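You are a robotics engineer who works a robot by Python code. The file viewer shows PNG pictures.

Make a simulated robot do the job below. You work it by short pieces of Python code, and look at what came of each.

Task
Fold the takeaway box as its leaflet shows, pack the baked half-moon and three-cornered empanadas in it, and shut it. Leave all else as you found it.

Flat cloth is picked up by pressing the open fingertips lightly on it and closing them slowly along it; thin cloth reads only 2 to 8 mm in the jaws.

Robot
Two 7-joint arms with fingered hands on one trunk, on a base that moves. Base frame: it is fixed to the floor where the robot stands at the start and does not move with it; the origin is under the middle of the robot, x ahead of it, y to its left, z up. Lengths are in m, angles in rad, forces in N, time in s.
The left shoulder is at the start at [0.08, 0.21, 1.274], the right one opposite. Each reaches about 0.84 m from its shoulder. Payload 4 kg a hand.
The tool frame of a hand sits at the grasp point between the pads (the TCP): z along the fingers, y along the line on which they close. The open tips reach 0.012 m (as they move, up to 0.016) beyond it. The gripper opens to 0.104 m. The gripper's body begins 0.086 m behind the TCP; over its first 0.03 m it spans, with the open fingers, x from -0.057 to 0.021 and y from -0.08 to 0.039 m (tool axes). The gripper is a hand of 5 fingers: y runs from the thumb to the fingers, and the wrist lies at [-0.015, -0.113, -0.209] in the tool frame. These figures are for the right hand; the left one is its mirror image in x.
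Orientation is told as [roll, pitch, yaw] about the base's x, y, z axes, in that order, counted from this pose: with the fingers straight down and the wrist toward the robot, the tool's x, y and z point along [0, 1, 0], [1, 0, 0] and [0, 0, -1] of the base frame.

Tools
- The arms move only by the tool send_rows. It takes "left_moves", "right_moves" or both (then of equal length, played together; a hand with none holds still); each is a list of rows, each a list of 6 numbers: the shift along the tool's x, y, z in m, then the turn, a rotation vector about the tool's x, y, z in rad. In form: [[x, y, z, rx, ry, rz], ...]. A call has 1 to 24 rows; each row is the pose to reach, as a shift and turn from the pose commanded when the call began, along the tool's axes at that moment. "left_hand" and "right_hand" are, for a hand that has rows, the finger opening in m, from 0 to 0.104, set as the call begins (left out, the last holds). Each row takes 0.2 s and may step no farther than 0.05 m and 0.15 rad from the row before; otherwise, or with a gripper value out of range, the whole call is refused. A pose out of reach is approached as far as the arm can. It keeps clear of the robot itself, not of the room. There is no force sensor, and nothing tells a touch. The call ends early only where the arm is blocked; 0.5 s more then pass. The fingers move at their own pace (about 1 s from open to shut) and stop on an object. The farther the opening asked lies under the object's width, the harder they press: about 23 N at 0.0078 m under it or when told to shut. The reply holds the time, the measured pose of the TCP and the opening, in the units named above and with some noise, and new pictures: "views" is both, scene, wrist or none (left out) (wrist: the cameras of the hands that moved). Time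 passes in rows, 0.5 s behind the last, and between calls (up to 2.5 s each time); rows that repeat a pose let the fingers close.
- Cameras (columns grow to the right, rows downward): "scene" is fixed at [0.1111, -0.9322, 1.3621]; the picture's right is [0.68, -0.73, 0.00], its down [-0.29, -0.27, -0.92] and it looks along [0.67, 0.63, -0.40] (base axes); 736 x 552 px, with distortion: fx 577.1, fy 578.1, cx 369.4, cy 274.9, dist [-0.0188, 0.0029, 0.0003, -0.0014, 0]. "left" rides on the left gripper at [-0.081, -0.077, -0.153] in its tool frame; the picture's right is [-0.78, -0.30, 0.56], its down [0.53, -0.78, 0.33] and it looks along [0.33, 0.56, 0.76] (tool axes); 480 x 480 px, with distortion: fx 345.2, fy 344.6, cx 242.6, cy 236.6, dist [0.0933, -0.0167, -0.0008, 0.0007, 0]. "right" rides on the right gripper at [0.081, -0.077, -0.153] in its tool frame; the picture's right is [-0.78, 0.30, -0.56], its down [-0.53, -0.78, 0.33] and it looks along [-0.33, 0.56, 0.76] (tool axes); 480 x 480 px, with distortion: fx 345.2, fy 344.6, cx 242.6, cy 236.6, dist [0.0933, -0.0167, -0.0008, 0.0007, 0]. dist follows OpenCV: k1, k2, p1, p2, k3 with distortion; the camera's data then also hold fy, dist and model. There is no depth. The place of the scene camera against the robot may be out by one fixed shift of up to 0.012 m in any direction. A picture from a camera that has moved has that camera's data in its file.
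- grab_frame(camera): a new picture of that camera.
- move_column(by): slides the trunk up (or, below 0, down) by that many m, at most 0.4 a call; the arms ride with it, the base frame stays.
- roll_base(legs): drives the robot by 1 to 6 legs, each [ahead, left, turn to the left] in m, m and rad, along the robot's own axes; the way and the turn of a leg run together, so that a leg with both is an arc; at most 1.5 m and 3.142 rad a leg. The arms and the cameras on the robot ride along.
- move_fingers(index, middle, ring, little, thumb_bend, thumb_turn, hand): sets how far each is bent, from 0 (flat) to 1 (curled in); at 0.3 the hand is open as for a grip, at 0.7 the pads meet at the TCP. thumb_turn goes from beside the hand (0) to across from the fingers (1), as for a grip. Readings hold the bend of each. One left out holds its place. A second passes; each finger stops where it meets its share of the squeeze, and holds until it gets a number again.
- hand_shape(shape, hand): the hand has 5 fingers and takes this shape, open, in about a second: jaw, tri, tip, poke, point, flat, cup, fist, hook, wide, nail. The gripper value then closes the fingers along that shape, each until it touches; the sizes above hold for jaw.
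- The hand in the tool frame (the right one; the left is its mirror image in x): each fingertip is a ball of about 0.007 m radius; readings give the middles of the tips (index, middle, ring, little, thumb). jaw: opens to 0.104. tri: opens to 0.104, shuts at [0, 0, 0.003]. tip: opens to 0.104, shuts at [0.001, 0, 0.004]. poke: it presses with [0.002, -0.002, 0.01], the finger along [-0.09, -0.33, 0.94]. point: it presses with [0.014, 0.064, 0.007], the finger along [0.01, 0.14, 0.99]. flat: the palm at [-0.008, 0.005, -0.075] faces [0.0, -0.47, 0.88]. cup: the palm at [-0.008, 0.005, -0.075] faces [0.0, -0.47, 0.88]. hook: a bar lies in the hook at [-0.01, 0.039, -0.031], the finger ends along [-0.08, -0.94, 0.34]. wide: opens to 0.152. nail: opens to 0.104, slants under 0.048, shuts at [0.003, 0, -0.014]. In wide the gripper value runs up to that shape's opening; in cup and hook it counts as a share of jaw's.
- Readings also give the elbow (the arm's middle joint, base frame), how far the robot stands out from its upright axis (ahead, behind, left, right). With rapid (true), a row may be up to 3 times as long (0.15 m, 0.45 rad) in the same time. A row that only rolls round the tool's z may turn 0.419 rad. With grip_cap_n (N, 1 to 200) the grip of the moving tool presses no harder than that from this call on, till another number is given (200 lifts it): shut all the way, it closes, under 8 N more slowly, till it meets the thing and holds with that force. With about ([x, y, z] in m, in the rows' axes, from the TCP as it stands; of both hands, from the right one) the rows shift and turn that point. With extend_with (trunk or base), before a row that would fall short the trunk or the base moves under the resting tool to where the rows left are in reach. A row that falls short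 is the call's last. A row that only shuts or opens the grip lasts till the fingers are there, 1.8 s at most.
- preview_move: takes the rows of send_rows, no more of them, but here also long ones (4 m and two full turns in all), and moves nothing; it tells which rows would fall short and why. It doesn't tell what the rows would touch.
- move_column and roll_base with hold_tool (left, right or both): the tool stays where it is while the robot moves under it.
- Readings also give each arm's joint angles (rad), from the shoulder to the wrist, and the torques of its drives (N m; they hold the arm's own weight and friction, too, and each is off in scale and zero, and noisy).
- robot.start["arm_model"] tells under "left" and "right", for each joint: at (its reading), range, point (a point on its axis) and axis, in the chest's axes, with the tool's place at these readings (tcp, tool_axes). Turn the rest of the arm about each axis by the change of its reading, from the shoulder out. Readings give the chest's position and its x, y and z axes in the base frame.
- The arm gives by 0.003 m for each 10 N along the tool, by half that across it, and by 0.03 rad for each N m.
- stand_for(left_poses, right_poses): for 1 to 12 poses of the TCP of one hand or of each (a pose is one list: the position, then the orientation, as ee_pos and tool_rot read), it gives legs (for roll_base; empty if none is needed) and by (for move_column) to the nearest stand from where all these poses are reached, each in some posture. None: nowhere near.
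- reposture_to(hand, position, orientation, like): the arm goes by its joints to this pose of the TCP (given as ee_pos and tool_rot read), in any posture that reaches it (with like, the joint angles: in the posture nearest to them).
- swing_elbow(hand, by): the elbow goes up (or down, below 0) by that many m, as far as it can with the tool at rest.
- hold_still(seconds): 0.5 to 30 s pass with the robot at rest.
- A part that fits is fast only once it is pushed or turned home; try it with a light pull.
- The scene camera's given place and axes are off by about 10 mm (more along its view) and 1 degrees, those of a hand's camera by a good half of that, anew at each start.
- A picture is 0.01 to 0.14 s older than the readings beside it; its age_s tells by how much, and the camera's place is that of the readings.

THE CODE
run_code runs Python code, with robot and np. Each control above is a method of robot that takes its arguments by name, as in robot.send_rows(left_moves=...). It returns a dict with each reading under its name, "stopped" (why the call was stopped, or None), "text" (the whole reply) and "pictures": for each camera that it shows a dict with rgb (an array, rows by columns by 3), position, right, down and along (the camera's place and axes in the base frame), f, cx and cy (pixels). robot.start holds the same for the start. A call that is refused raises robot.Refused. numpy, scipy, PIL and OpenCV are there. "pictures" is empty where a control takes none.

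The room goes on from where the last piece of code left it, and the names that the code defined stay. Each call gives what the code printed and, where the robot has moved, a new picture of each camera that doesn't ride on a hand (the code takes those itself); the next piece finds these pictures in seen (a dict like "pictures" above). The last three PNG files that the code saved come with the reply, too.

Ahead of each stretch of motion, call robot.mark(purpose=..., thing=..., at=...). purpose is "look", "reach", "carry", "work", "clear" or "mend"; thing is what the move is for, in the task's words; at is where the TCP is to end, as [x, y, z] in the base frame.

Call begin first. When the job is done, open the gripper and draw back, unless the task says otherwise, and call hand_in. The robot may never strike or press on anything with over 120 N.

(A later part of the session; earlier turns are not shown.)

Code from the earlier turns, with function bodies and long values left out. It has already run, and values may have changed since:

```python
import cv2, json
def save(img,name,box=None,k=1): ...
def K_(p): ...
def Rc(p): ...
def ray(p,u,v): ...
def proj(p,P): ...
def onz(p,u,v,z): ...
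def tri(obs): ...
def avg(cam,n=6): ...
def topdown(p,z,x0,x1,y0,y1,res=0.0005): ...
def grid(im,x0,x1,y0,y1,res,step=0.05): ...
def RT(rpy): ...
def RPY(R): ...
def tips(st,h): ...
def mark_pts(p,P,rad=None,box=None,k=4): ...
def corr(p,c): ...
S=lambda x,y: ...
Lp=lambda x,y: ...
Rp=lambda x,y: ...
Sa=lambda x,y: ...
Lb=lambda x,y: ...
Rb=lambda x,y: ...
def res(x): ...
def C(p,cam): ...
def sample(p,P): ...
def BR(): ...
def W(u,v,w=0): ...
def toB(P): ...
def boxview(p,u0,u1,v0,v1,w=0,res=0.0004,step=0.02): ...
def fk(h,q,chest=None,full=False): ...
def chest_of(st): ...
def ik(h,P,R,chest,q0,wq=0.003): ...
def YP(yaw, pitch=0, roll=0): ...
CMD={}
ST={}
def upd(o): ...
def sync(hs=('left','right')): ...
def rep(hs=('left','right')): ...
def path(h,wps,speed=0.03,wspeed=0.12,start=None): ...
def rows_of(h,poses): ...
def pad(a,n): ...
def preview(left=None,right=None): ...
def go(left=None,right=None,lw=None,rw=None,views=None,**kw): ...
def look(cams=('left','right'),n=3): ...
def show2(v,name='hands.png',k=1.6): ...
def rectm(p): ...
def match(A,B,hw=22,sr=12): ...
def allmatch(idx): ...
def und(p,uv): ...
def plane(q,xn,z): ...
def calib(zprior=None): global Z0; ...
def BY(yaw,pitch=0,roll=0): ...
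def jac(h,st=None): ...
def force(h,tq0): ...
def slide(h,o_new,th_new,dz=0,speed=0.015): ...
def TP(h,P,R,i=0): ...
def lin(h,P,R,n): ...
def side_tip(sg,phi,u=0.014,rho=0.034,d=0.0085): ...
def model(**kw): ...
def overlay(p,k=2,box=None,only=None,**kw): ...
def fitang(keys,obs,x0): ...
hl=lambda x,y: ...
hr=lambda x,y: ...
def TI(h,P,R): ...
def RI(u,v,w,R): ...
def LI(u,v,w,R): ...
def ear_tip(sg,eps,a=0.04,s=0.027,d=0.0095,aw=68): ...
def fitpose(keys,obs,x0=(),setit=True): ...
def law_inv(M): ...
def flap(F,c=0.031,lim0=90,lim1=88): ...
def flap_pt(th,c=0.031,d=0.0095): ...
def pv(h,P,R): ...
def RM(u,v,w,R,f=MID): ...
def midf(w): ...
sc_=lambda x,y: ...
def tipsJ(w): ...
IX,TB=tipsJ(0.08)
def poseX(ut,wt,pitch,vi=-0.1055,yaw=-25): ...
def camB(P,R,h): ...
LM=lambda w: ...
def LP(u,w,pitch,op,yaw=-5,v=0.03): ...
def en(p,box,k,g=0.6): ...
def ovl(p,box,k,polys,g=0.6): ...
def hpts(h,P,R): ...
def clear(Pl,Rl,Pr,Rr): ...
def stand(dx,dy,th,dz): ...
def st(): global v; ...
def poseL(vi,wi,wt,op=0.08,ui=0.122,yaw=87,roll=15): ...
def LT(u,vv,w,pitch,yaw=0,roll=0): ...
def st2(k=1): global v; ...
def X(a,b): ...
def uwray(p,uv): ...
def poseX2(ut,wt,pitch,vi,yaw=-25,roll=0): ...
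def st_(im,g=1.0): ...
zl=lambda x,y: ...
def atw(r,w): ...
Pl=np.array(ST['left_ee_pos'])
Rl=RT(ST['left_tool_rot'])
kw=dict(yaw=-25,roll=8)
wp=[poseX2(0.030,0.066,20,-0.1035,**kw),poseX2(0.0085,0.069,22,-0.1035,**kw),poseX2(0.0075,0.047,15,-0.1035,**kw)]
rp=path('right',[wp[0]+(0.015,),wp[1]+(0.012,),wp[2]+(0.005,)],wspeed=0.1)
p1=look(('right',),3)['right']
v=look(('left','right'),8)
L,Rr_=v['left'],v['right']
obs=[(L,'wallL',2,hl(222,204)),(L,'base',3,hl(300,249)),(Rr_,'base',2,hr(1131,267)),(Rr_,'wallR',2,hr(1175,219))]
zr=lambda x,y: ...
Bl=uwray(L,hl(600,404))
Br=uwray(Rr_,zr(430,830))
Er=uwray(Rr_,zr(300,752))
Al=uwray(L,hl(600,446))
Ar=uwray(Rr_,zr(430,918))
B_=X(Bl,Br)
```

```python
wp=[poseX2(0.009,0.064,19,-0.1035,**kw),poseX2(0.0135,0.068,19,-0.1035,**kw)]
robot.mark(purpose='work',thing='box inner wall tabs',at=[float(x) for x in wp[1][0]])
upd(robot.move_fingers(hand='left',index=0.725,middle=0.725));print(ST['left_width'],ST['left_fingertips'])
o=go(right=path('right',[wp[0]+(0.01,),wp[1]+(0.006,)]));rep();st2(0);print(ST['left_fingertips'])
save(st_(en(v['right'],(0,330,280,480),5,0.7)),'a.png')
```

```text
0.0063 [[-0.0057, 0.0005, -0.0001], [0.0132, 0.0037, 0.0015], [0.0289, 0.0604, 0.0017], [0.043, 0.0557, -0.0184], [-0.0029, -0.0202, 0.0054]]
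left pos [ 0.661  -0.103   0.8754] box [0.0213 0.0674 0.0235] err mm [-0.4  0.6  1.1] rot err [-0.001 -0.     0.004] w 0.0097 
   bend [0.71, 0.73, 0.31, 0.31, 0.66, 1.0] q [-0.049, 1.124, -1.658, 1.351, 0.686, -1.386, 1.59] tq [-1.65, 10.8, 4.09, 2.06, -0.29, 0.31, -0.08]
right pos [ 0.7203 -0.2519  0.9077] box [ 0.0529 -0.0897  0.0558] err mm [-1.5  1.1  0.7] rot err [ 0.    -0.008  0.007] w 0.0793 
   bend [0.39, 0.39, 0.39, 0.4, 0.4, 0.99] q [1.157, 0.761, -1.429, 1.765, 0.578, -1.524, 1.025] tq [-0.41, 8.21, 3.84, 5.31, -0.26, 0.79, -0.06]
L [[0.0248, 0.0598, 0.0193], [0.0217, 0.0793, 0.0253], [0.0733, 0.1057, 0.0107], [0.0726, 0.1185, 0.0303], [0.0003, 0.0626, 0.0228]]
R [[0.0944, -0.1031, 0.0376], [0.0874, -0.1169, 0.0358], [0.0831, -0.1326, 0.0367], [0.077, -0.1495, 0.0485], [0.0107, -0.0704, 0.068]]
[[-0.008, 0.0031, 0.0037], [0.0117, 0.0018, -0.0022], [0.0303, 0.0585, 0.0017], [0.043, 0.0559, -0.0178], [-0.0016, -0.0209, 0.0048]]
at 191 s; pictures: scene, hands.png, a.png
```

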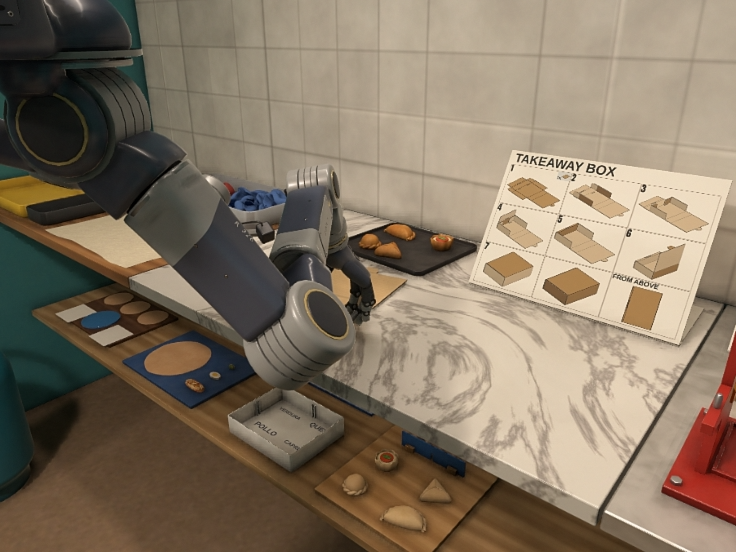

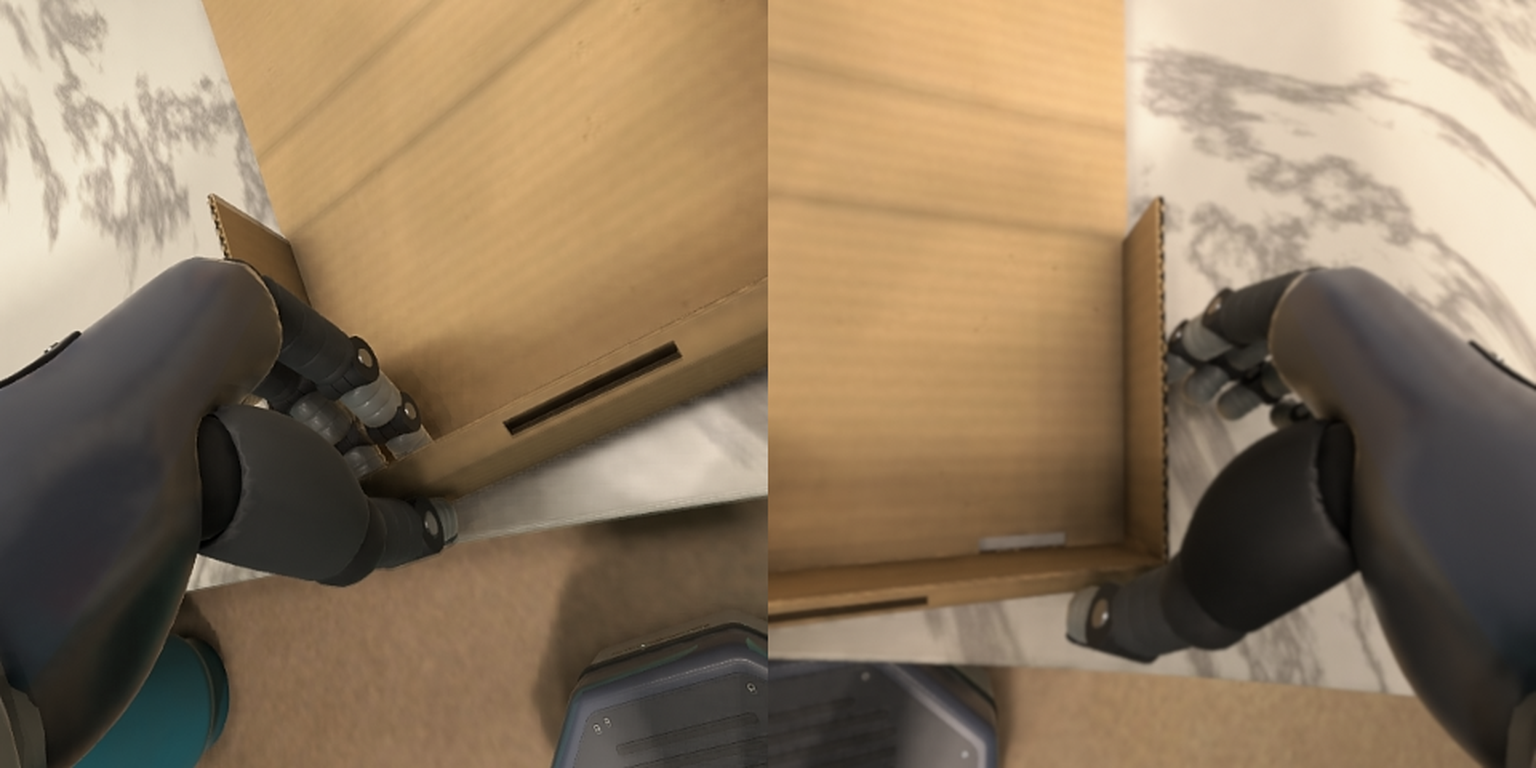

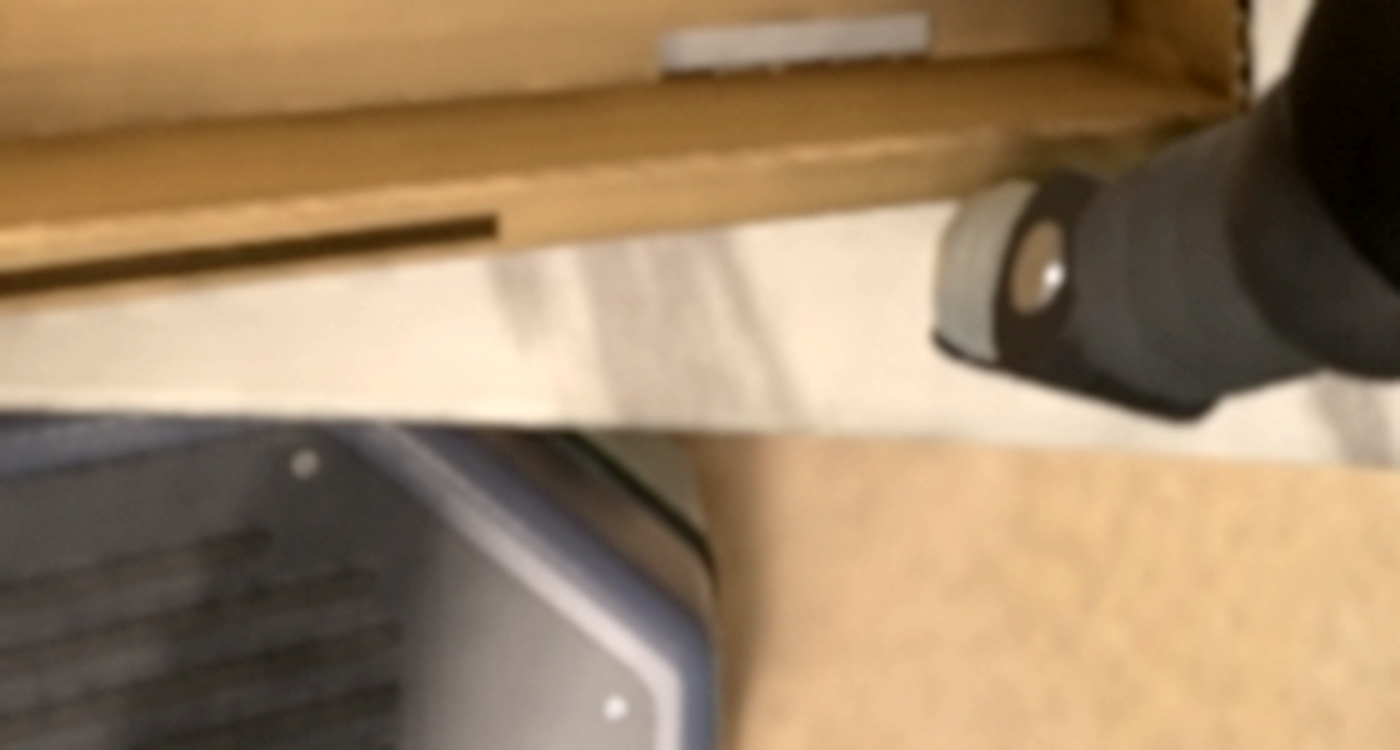

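```python
robot.mark(purpose='work',thing='box inner wall tabs',at=[float(x) for x in CMD['left'][0]])
upd(robot.move_fingers(hand='left',index=0.67,middle=0.67));rep();st2(0);print(ST['left_fingertips'])
save(st_(en(v['right'],(0,290,280,440),5,0.7)),'a.png')
```

```text
left pos [ 0.6609 -0.104   0.8739] box [0.021  0.0664 0.022 ] err mm [-0.5 -0.4 -0.4] rot err [-0.003  0.003  0.004] w 0.0096 
   bend [0.67, 0.7, 0.3, 0.31, 0.74, 1.0] q [-0.047, 1.122, -1.658, 1.351, 0.688, -1.384, 1.587] tq [-0.56, 12.05, 4.78, 2.4, -0.86, 0.6, 0.02]
right pos [ 0.7211 -0.2523  0.9082] box [ 0.0536 -0.0903  0.0563] err mm [-0.7  0.7  1.2] rot err [ 0.003 -0.006  0.001] w 0.0793 
   bend [0.39, 0.39, 0.39, 0.4, 0.4, 0.99] q [1.152, 0.763, -1.426, 1.763, 0.576, -1.527, 1.028] tq [-1.09, 7.86, 3.63, 5.38, 0.17, 0.7, -0.09]
L [[0.0309, 0.0615, 0.0168], [0.0264, 0.0797, 0.017], [0.0752, 0.1048, 0.01], [0.0723, 0.1175, 0.0294], [0.0068, 0.0633, 0.0194]]
R [[0.0959, -0.1029, 0.0382], [0.0879, -0.1176, 0.0361], [0.0835, -0.1333, 0.037], [0.0773, -0.1502, 0.0487], [0.0116, -0.0707, 0.0686]]
[[-0.0063, 0.0099, 0.0034], [0.0124, 0.0081, 0.0035], [0.03, 0.0605, 0.0002], [0.0429, 0.0557, -0.0187], [-0.001, -0.0137, 0.0054]]
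at 193 s; pictures: scene, hands.png, a.png
```

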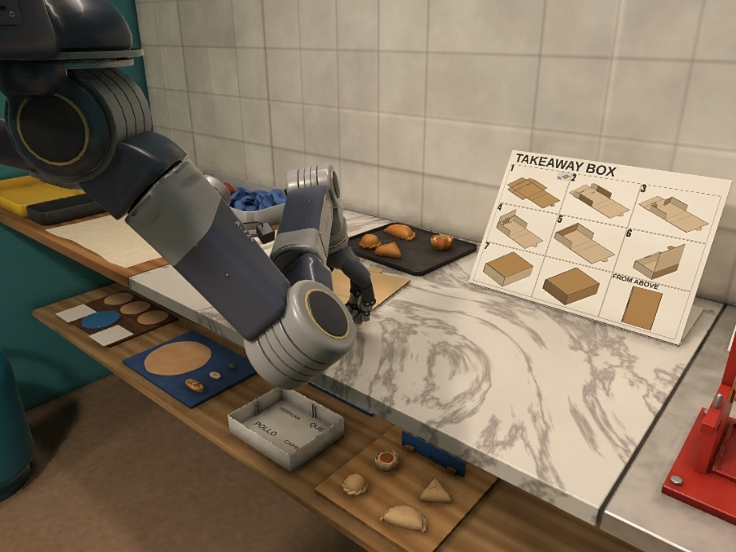

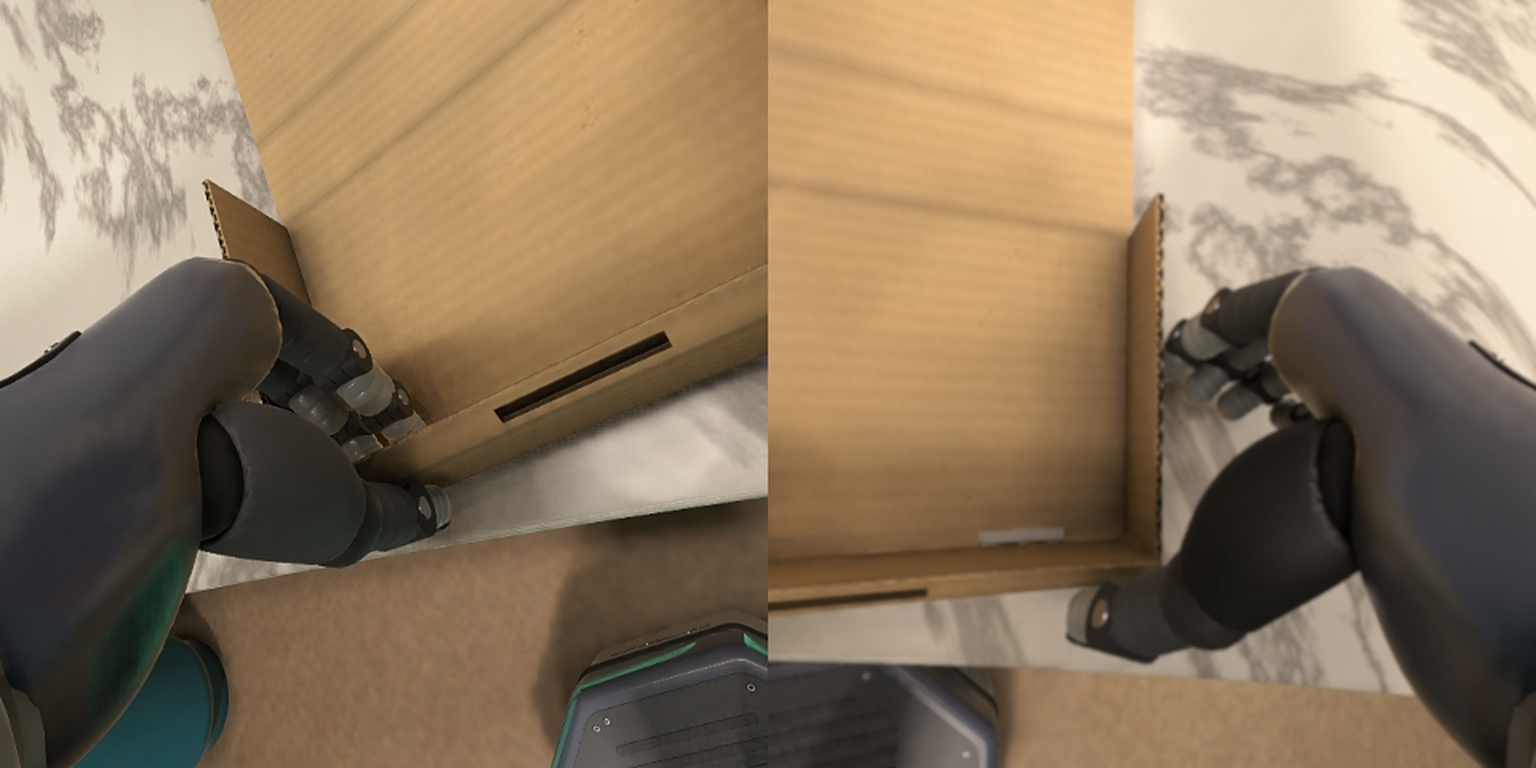

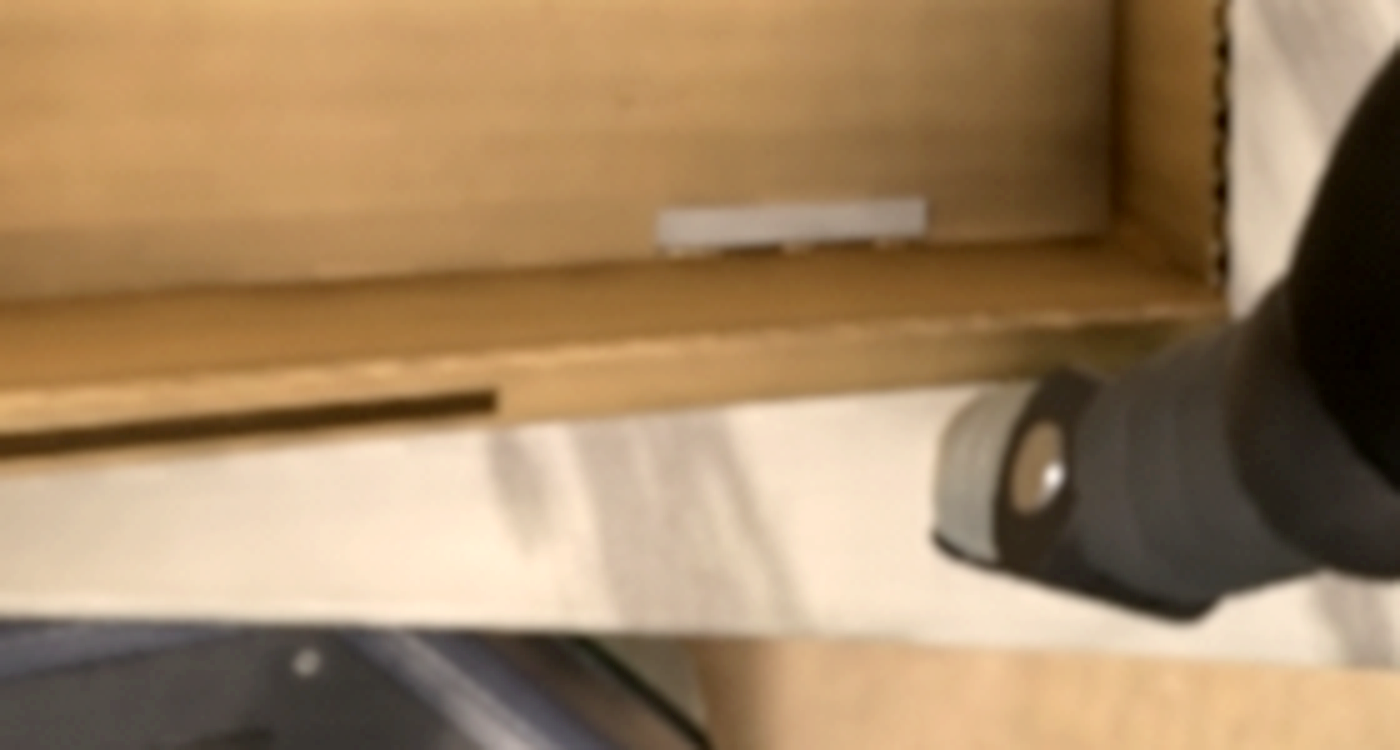

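```python
upd(robot.move_fingers(hand='left',index=0.635,middle=0.64));rep();st2(0);print(ST['left_fingertips'])
save(st_(en(v['right'],(0,290,280,440),5,0.7)),'a.png')
```

```text
left pos [ 0.6609 -0.1036  0.8739] box [0.0211 0.0668 0.022 ] err mm [-0.5 -0.  -0.4] rot err [-0.003  0.002  0.003] w 0.0116 
   bend [0.62, 0.6, 0.3, 0.31, 0.76, 1.0] q [-0.047, 1.122, -1.66, 1.351, 0.688, -1.384, 1.588] tq [-1.17, 12.53, 5.38, 2.36, -0.84, 0.76, 0.05]
right pos [ 0.7211 -0.2526  0.9082] box [ 0.0536 -0.0906  0.0563] err mm [-0.7  0.4  1.2] rot err [ 0.001 -0.005 -0.001] w 0.0796 
   bend [0.39, 0.39, 0.39, 0.4, 0.4, 0.99] q [1.152, 0.763, -1.428, 1.763, 0.576, -1.527, 1.03] tq [-1.26, 7.82, 3.54, 5.58, 0.41, 0.74, -0.09]
L [[0.0372, 0.0626, 0.0144], [0.0378, 0.0821, 0.0141], [0.0744, 0.1029, 0.0101], [0.0724, 0.1178, 0.0295], [0.012, 0.0652, 0.0197]]
R [[0.0958, -0.1033, 0.0382], [0.0878, -0.118, 0.0361], [0.0834, -0.1337, 0.0371], [0.0771, -0.1505, 0.0488], [0.0116, -0.0709, 0.0686]]
[[-0.0065, 0.0165, 0.0045], [0.0127, 0.02, 0.0041], [0.0279, 0.0592, 0.0004], [0.0429, 0.0557, -0.0187], [-0.0003, -0.0086, 0.0041]]
at 194 s; pictures: scene, hands.png, a.png
```

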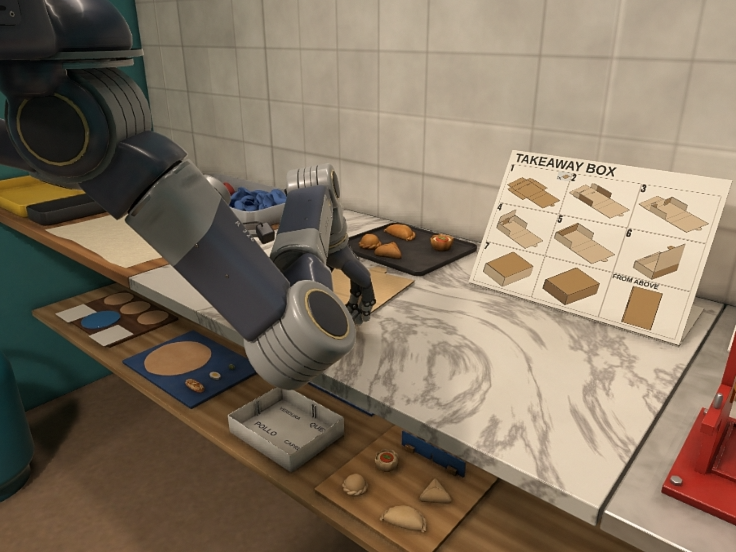

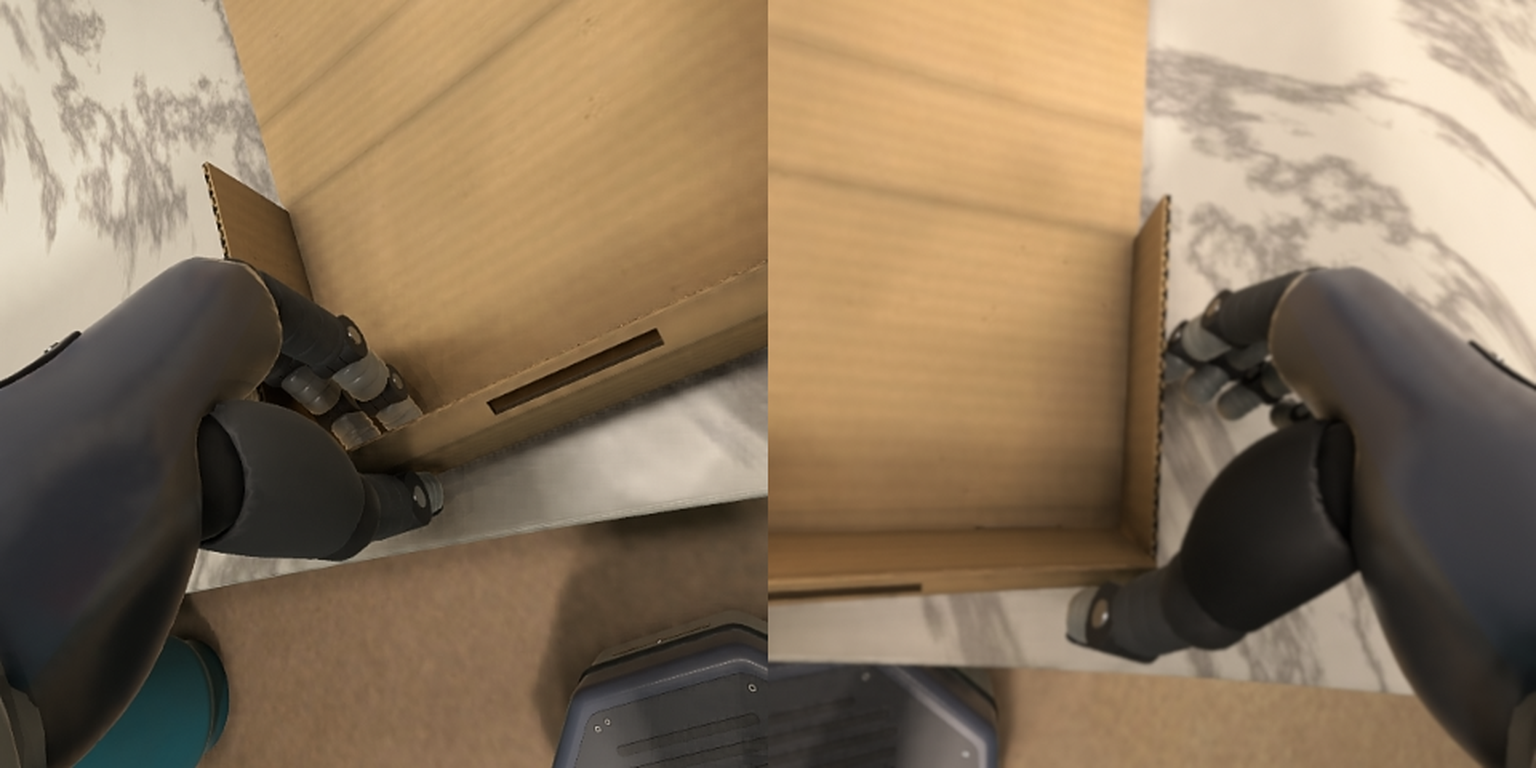

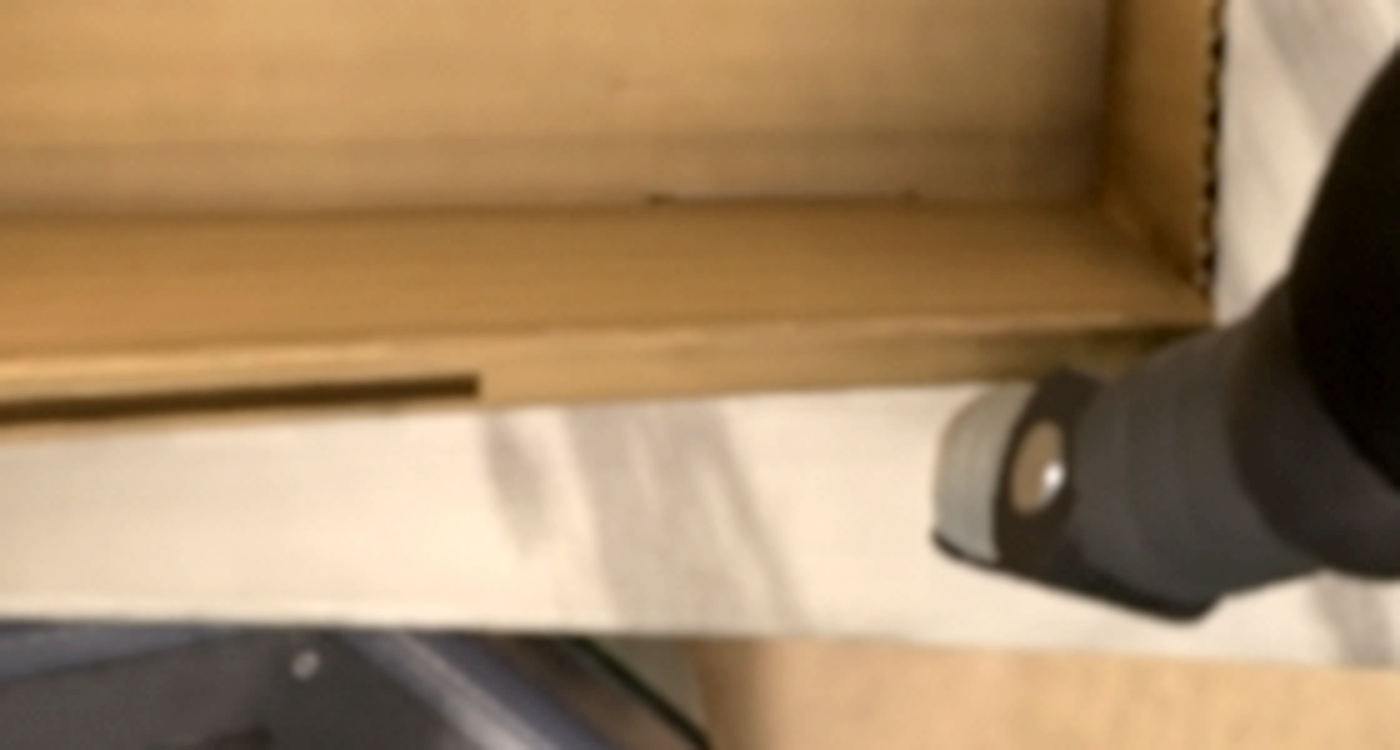

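```python
v=look(('left','right'),8);L,Rr_=v['left'],v['right']
obs=[(L,'wallL',2,hl(206,164)),(L,'base',3,hl(288,211)),(Rr_,'base',2,hr(1136,236)),(Rr_,'wallR',2,hr(1168,197))]
fitpose(['aL','aR'],obs,[88,88])
zr=lambda x,y:(0+x/5-.5,290+y/5-.5)
Bl=uwray(L,hl(600,336));Br=uwray(Rr_,zr(480,348));Er=uwray(Rr_,zr(400,210));Al=uwray(L,hl(600,379));Ar=uwray(Rr_,zr(480,408))
B_=X(Bl,Br);print('B',B_,'A',X(Al,Ar))
print('slot far',X(uwray(L,hl(656,329)),uwray(Rr_,zr(478,373))),'near',X(uwray(L,hl(664,344)),uwray(Rr_,zr(480,396))))
for w in (0,0.003,0.006): print('E',atw(Er,w),np.linalg.norm(atw(Er,w)-B_))
print('slot back',atw(uwray(Rr_,zr(780,196)),0))
print('L',toB(tips(ST,'left')).round(4).tolist());print('R',toB(tips(ST,'right')).round(4).tolist());print(ST['right_fingertips'][4],TB,toB(CMD['right'][0]+CMD['right'][1]@TB))
Bq=uwray(Rr_,zr(1000,324));print('B near thumb',atw(Bq,B_[1]))
q=C(Rr_,'right');print(proj(q,tips(ST,'right')[4]),zr(985,475))
```

```text
o [ 0.6708 -0.1718  0.8519] th 10.38 {'aL': np.float64(87.4), 'aR': np.float64(92.2)} [-0.3 -0.3  0.7  0.3 -0.7  1.8  0.3 -1.5]
B [0.0049 0.0584] A [-0.0023  0.0488]
slot far [0.0021 0.0549] near [-0.0009  0.0507]
E [0.0105 0.    ] 0.058710296994145005
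E [0.0109 0.003 ] 0.055761109970951614
E [0.0112 0.006 ] 0.05281993609641138
slot back [0.0112 0.    ]
L [[0.0187, 0.0646, 0.0144], [0.0193, 0.0841, 0.0141], [0.0559, 0.1048, 0.0101], [0.054, 0.1198, 0.0295], [-0.0065, 0.0672, 0.0197]]
R [[0.0772, -0.1014, 0.0382], [0.0691, -0.1161, 0.0361], [0.0647, -0.1317, 0.0371], [0.0584, -0.1485, 0.0488], [-0.0071, -0.0689, 0.0686]]
[-0.0004, -0.0479, 0.0032] [ 0.     -0.0468  0.0025] [-0.0051 -0.0697  0.068 ]
B near thumb [0.0049 0.0584]
[[206.17   384.6416]] (196.5, 384.5)
at 194 s; pictures: none, as the robot has not moved
```

```python
Pl=np.array(ST['left_ee_pos']);Rl=RT(ST['left_tool_rot'])
wp=[poseX2(0.0095,0.068,17,-0.103,**kw),poseX2(0.0105,0.061,16,-0.103,**kw),poseX2(0.016,0.048,14,-0.103,**kw)]
rp=path('right',[wp[0]+(0.008,),wp[1]+(0.005,),wp[2]+(0.004,)],wspeed=0.1);print(len(rp),min(clear(Pl,Rl,*q) for q in rp))
robot.mark(purpose='work',thing='box inner wall tabs',at=[float(x) for x in wp[2][0]])
o=go(right=rp);rep();st2(0);print(ST['left_fingertips'],ST['right_fingertips'][4])
save(st_(en(v['right'],(0,300,280,450),5,0.7)),'a.png')
```

```text
7 (np.float64(0.026), 0, 0)
left pos [ 0.6587 -0.1015  0.8736] box [0.0008 0.0713 0.0217] err mm [-2.7  2.1 -0.7] rot err [-0.001 -0.003  0.003] w 0.0111 
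   bend [0.61, 0.66, 0.32, 0.31, 0.76, 1.0] q [-0.047, 1.122, -1.66, 1.347, 0.684, -1.381, 1.588] tq [-2.01, 11.86, 5.19, 3.1, -0.42, 0.51, -0.04]
right pos [ 0.7415 -0.2491  0.8957] box [ 0.0556 -0.0888  0.0438] err mm [-2.1  0.8  4.7] rot err [0.005 0.006 0.009] w 0.0838 
   bend [0.39, 0.39, 0.39, 0.4, 0.37, 0.99] q [1.131, 0.744, -1.443, 1.709, 0.494, -1.431, 1.021] tq [-0.4, 7.2, 2.48, 2.05, -1.16, 1.46, 0.12]
L [[0.0176, 0.0676, 0.0125], [0.011, 0.0852, 0.0165], [0.0513, 0.1065, 0.0088], [0.0521, 0.1222, 0.0295], [-0.0083, 0.0666, 0.0195]]
R [[0.0991, -0.1017, 0.0291], [0.0914, -0.1165, 0.0269], [0.0871, -0.1321, 0.0281], [0.0802, -0.1487, 0.0399], [0.0047, -0.0678, 0.0557]]
[[-0.0061, 0.0175, 0.006], [0.0123, 0.0129, 0.0028], [0.0275, 0.0565, 0.0022], [0.0429, 0.0557, -0.0187], [-0.0033, -0.0091, 0.004]] [-0.0022, -0.0563, 0.0019]
at 196 s; pictures: scene, hands.png, a.png
```

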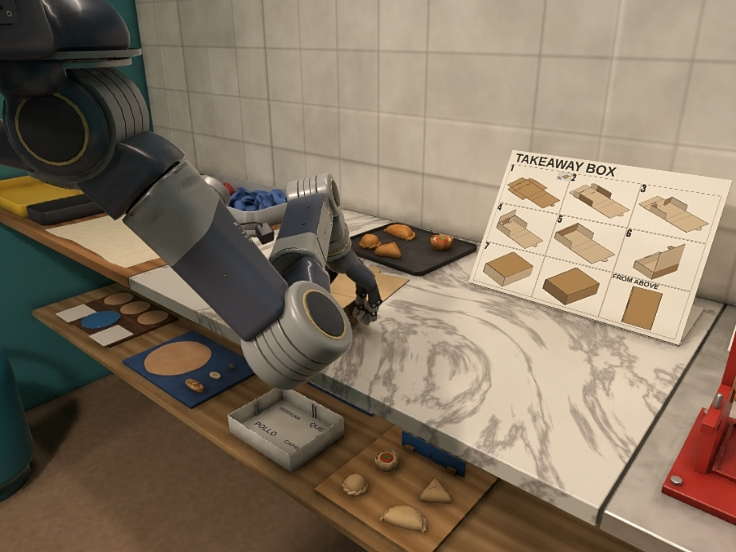

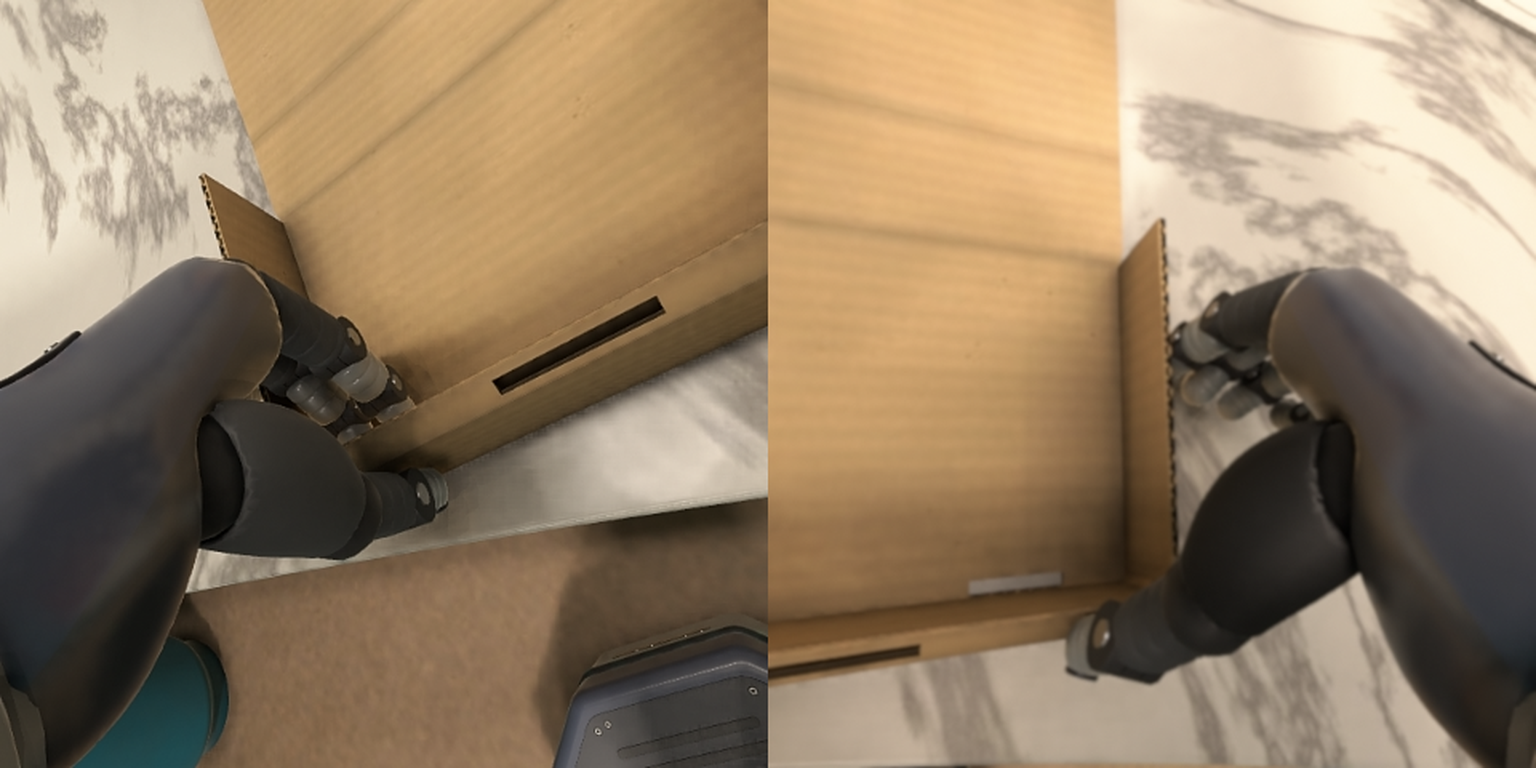

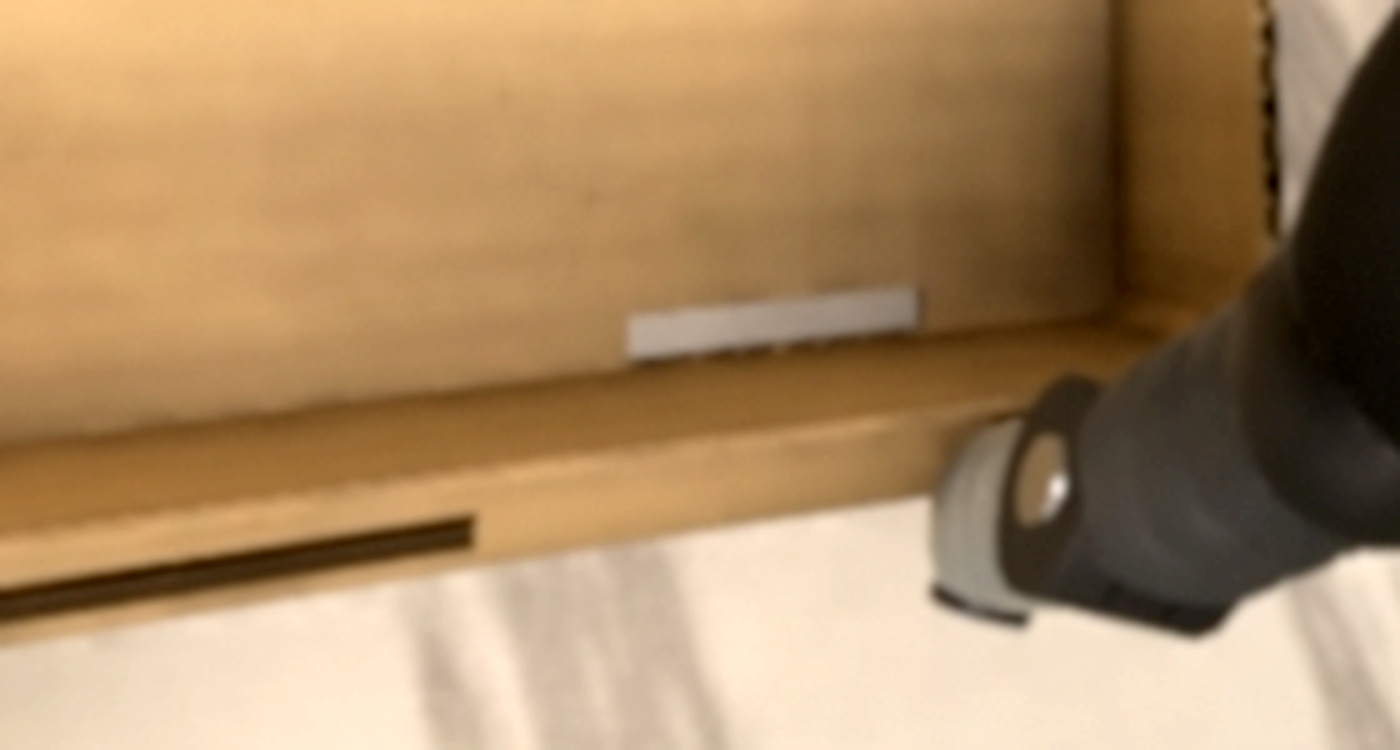

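```python
L,Rr_=v['left'],v['right']
obs=[(L,'wallL',2,hl(203,176)),(L,'base',3,hl(283,223)),(Rr_,'base',2,hr(1120,267)),(Rr_,'wallR',2,hr(1163,219))]
fitpose(['aL','aR'],obs,[88,88])
zr=lambda x,y:(0+x/5-.5,300+y/5-.5)
B_=X(uwray(L,hl(600,309)),uwray(Rr_,zr(480,472)));print('B',B_,'A',X(uwray(L,hl(600,355)),uwray(Rr_,zr(480,563))),'slot',atw(uwray(Rr_,zr(780,300)),0))
print('R',toB(tips(ST,'right')).round(4).tolist(),toB(CMD['right'][0]+CMD['right'][1]@TB))
wp=[poseX2(0.001,0.064,17,-0.103,**kw),poseX2(-0.001,0.075,20,-0.103,**kw),poseX2(0.010,0.076,20,-0.103,**kw)]
rp=path('right',[wp[0]+(0.009,),wp[1]+(0.008,),wp[2]+(0.008,)],wspeed=0.1)
robot.mark(purpose='mend',thing='box inner wall tabs',at=[float(x) for x in wp[2][0]])
o=go(right=rp);rep();st2(0);print(ST['left_fingertips'],ST['right_fingertips'][4])
save(st_(en(v['right'],(0,290,280,440),5,0.7)),'a.png')
```

```text
o [ 0.6721 -0.1743  0.8519] th 13.8 {'aL': np.float64(89.8), 'aR': np.float64(89.2)} [-0.4 -0.5  0.2  0.7  0.3 -0.4 -0.1  0.3]
B [0.0098 0.0551] A [0.0013 0.0488] slot [0.0134 0.    ]
R [[0.0922, -0.1046, 0.0291], [0.0836, -0.119, 0.0269], [0.0784, -0.1343, 0.0281], [0.0705, -0.1504, 0.0399], [-0.0001, -0.0652, 0.0557]] [ 0.0111 -0.0683  0.048 ]
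left pos [ 0.6608 -0.1043  0.8739] box [0.0057 0.0707 0.022 ] err mm [-0.6 -0.7 -0.4] rot err [-0.004  0.003  0.002] w 0.0086 
   bend [0.63, 0.64, 0.31, 0.31, 0.76, 1.0] q [-0.047, 1.121, -1.66, 1.349, 0.684, -1.381, 1.59] tq [-0.79, 12.31, 4.48, 2.48, -0.73, 0.24, -0.08]
right pos [ 0.742  -0.2493  0.9158] box [ 0.05   -0.0895  0.0639] err mm [-0.8  1.1  1.6] rot err [-0.001 -0.003  0.003] w 0.0782 
   bend [0.4, 0.39, 0.39, 0.4, 0.4, 0.98] q [1.073, 0.826, -1.363, 1.67, 0.66, -1.511, 0.955] tq [-0.92, 10.0, 4.54, 4.21, -0.15, 0.77, -0.1]
L [[0.0216, 0.0673, 0.0153], [0.0192, 0.0838, 0.016], [0.0589, 0.1045, 0.0097], [0.0601, 0.1184, 0.0294], [-0.0015, 0.0671, 0.0203]]
R [[0.0907, -0.1019, 0.0447], [0.0839, -0.1167, 0.043], [0.0796, -0.1324, 0.0439], [0.0736, -0.1493, 0.0557], [0.009, -0.0695, 0.0775]]
[[-0.0047, 0.0166, 0.0036], [0.0119, 0.0155, 0.003], [0.0292, 0.0572, 0.0011], [0.0429, 0.0557, -0.0187], [-0.0029, -0.007, 0.0031]] [0.0006, -0.0475, 0.0028]
at 197 s; pictures: scene, hands.png, a.png
```

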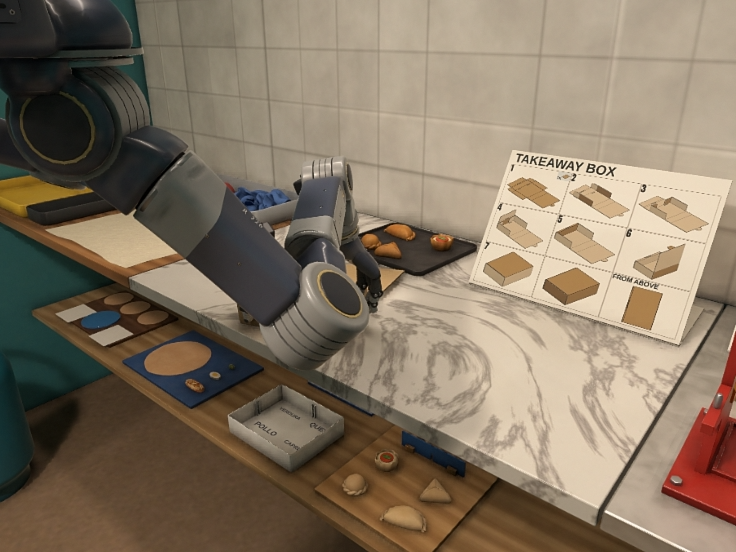

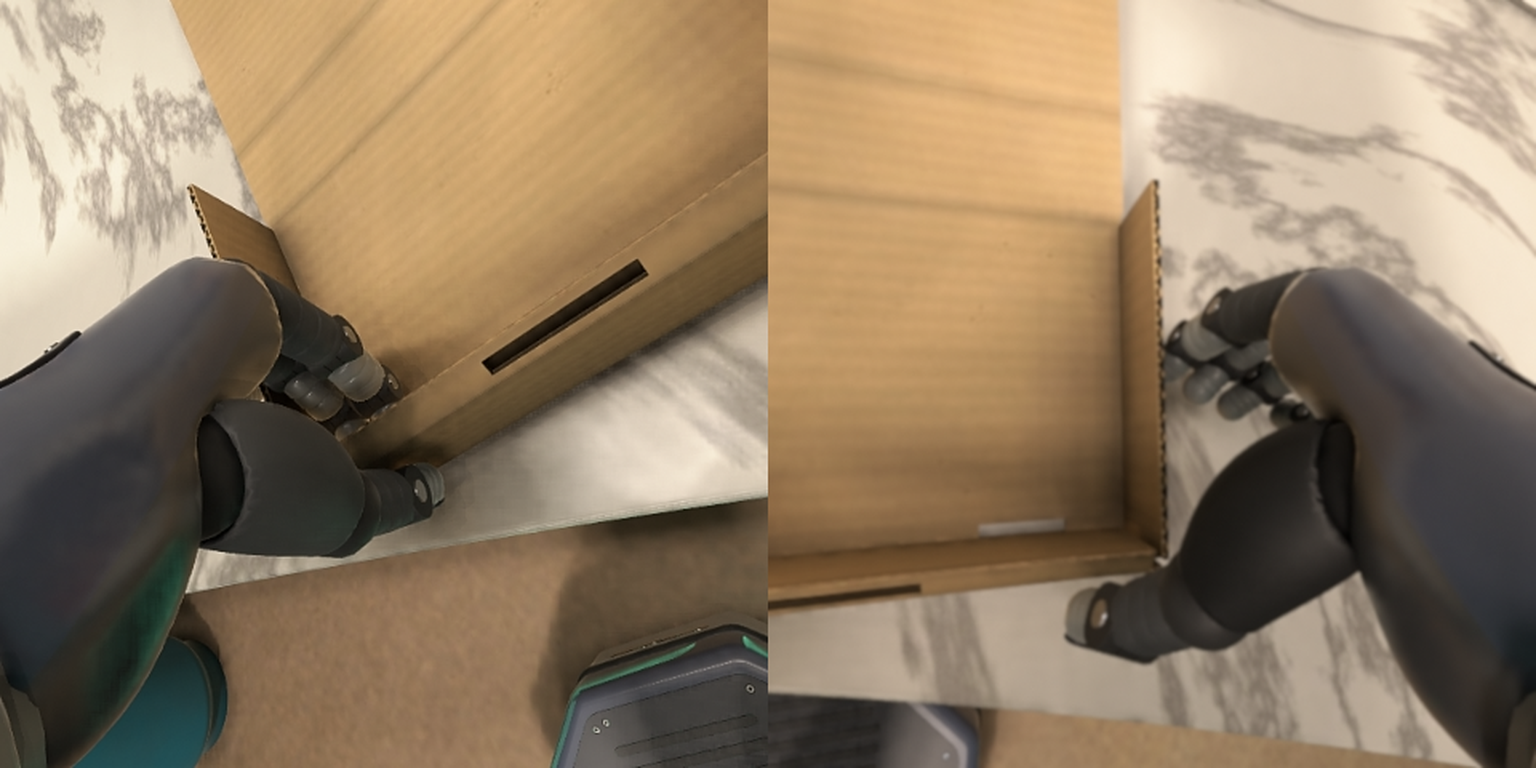

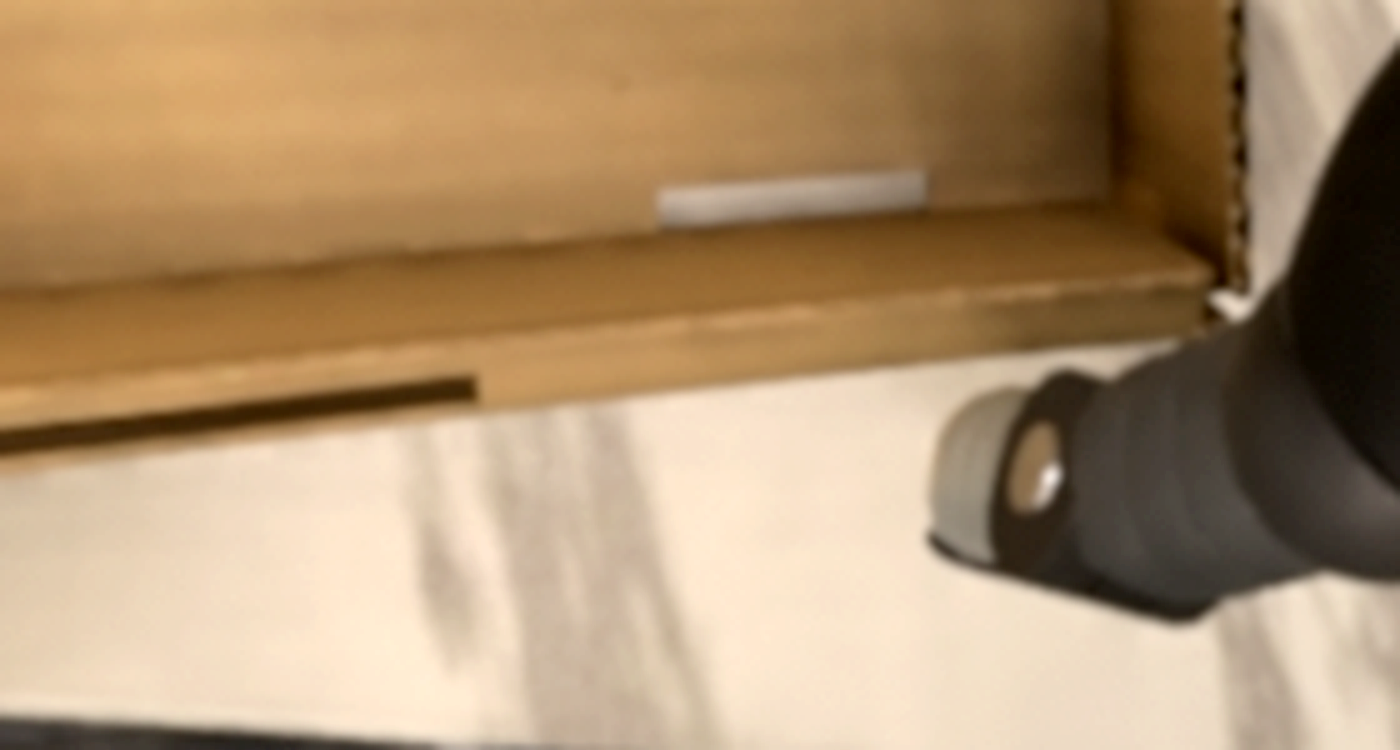

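```python
v=look(('left','right'),8);L,Rr_=v['left'],v['right']
obs=[(L,'wallL',2,hl(190,186)),(L,'base',3,hl(273,232)),(Rr_,'base',2,hr(1120,229)),(Rr_,'wallR',2,hr(1156,180))]
fitpose(['aL','aR'],obs,[88,88])
zr=lambda x,y:(0+x/5-.5,290+y/5-.5)
B_=X(uwray(L,hl(600,273)),uwray(Rr_,zr(480,343)));print('B',B_,'A',X(uwray(L,hl(600,322)),uwray(Rr_,zr(480,412))),'slot',atw(uwray(Rr_,zr(790,178)),0),atw(uwray(Rr_,zr(790,220)),0))
print('slot far',X(uwray(L,hl(639,259)),uwray(Rr_,zr(476,375))),'near',X(uwray(L,hl(649,273)),uwray(Rr_,zr(478,400))))
print('B near thumb',atw(uwray(Rr_,zr(1000,294)),B_[1]))
print('L',toB(tips(ST,'left')).round(4).tolist());print('R',toB(tips(ST,'right')).round(4).tolist(),toB(CMD['right'][0]+CMD['right'][1]@TB))
im=st_(en(Rr_,(140,330,280,440),10,0.7));q=C(Rr_,'right');c=proj(q,tips(ST,'right')[4])[0];dd=np.linalg.norm(tips(ST,'right')[4]-q['position'])
im=im.copy();cv2.circle(im,(int((c[0]+.5-140)*10),int((c[1]+.5-330)*10)),int(345*0.007/dd*10*1.1),(0,255,255),1);save(im,'a.png')
```

```text
o [ 0.6859 -0.1807  0.8519] th 19.21 {'aL': np.float64(87.6), 'aR': np.float64(88.1)} [ 0.2  0.2  1.1 -0.8 -1.1 -2.1 -0.2  1.8]
B [0.0053 0.062 ] A [-0.0025  0.0552] slot [0.009 0.   ] [0.0035 0.    ]
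slot far [0.0026 0.0627] near [-0.0004  0.0597]
B near thumb [0.0032 0.062 ]
L [[0.017, 0.0756, 0.0153], [0.0162, 0.0922, 0.016], [0.0576, 0.1091, 0.0097], [0.0601, 0.1229, 0.0294], [-0.0061, 0.0776, 0.0203]]
R [[0.0698, -0.0994, 0.0447], [0.0616, -0.1135, 0.043], [0.0558, -0.1287, 0.0439], [0.0483, -0.145, 0.0557], [-0.0085, -0.0594, 0.0775]] [-0.0077 -0.0615  0.076 ]
at 197 s; pictures: a.png
```

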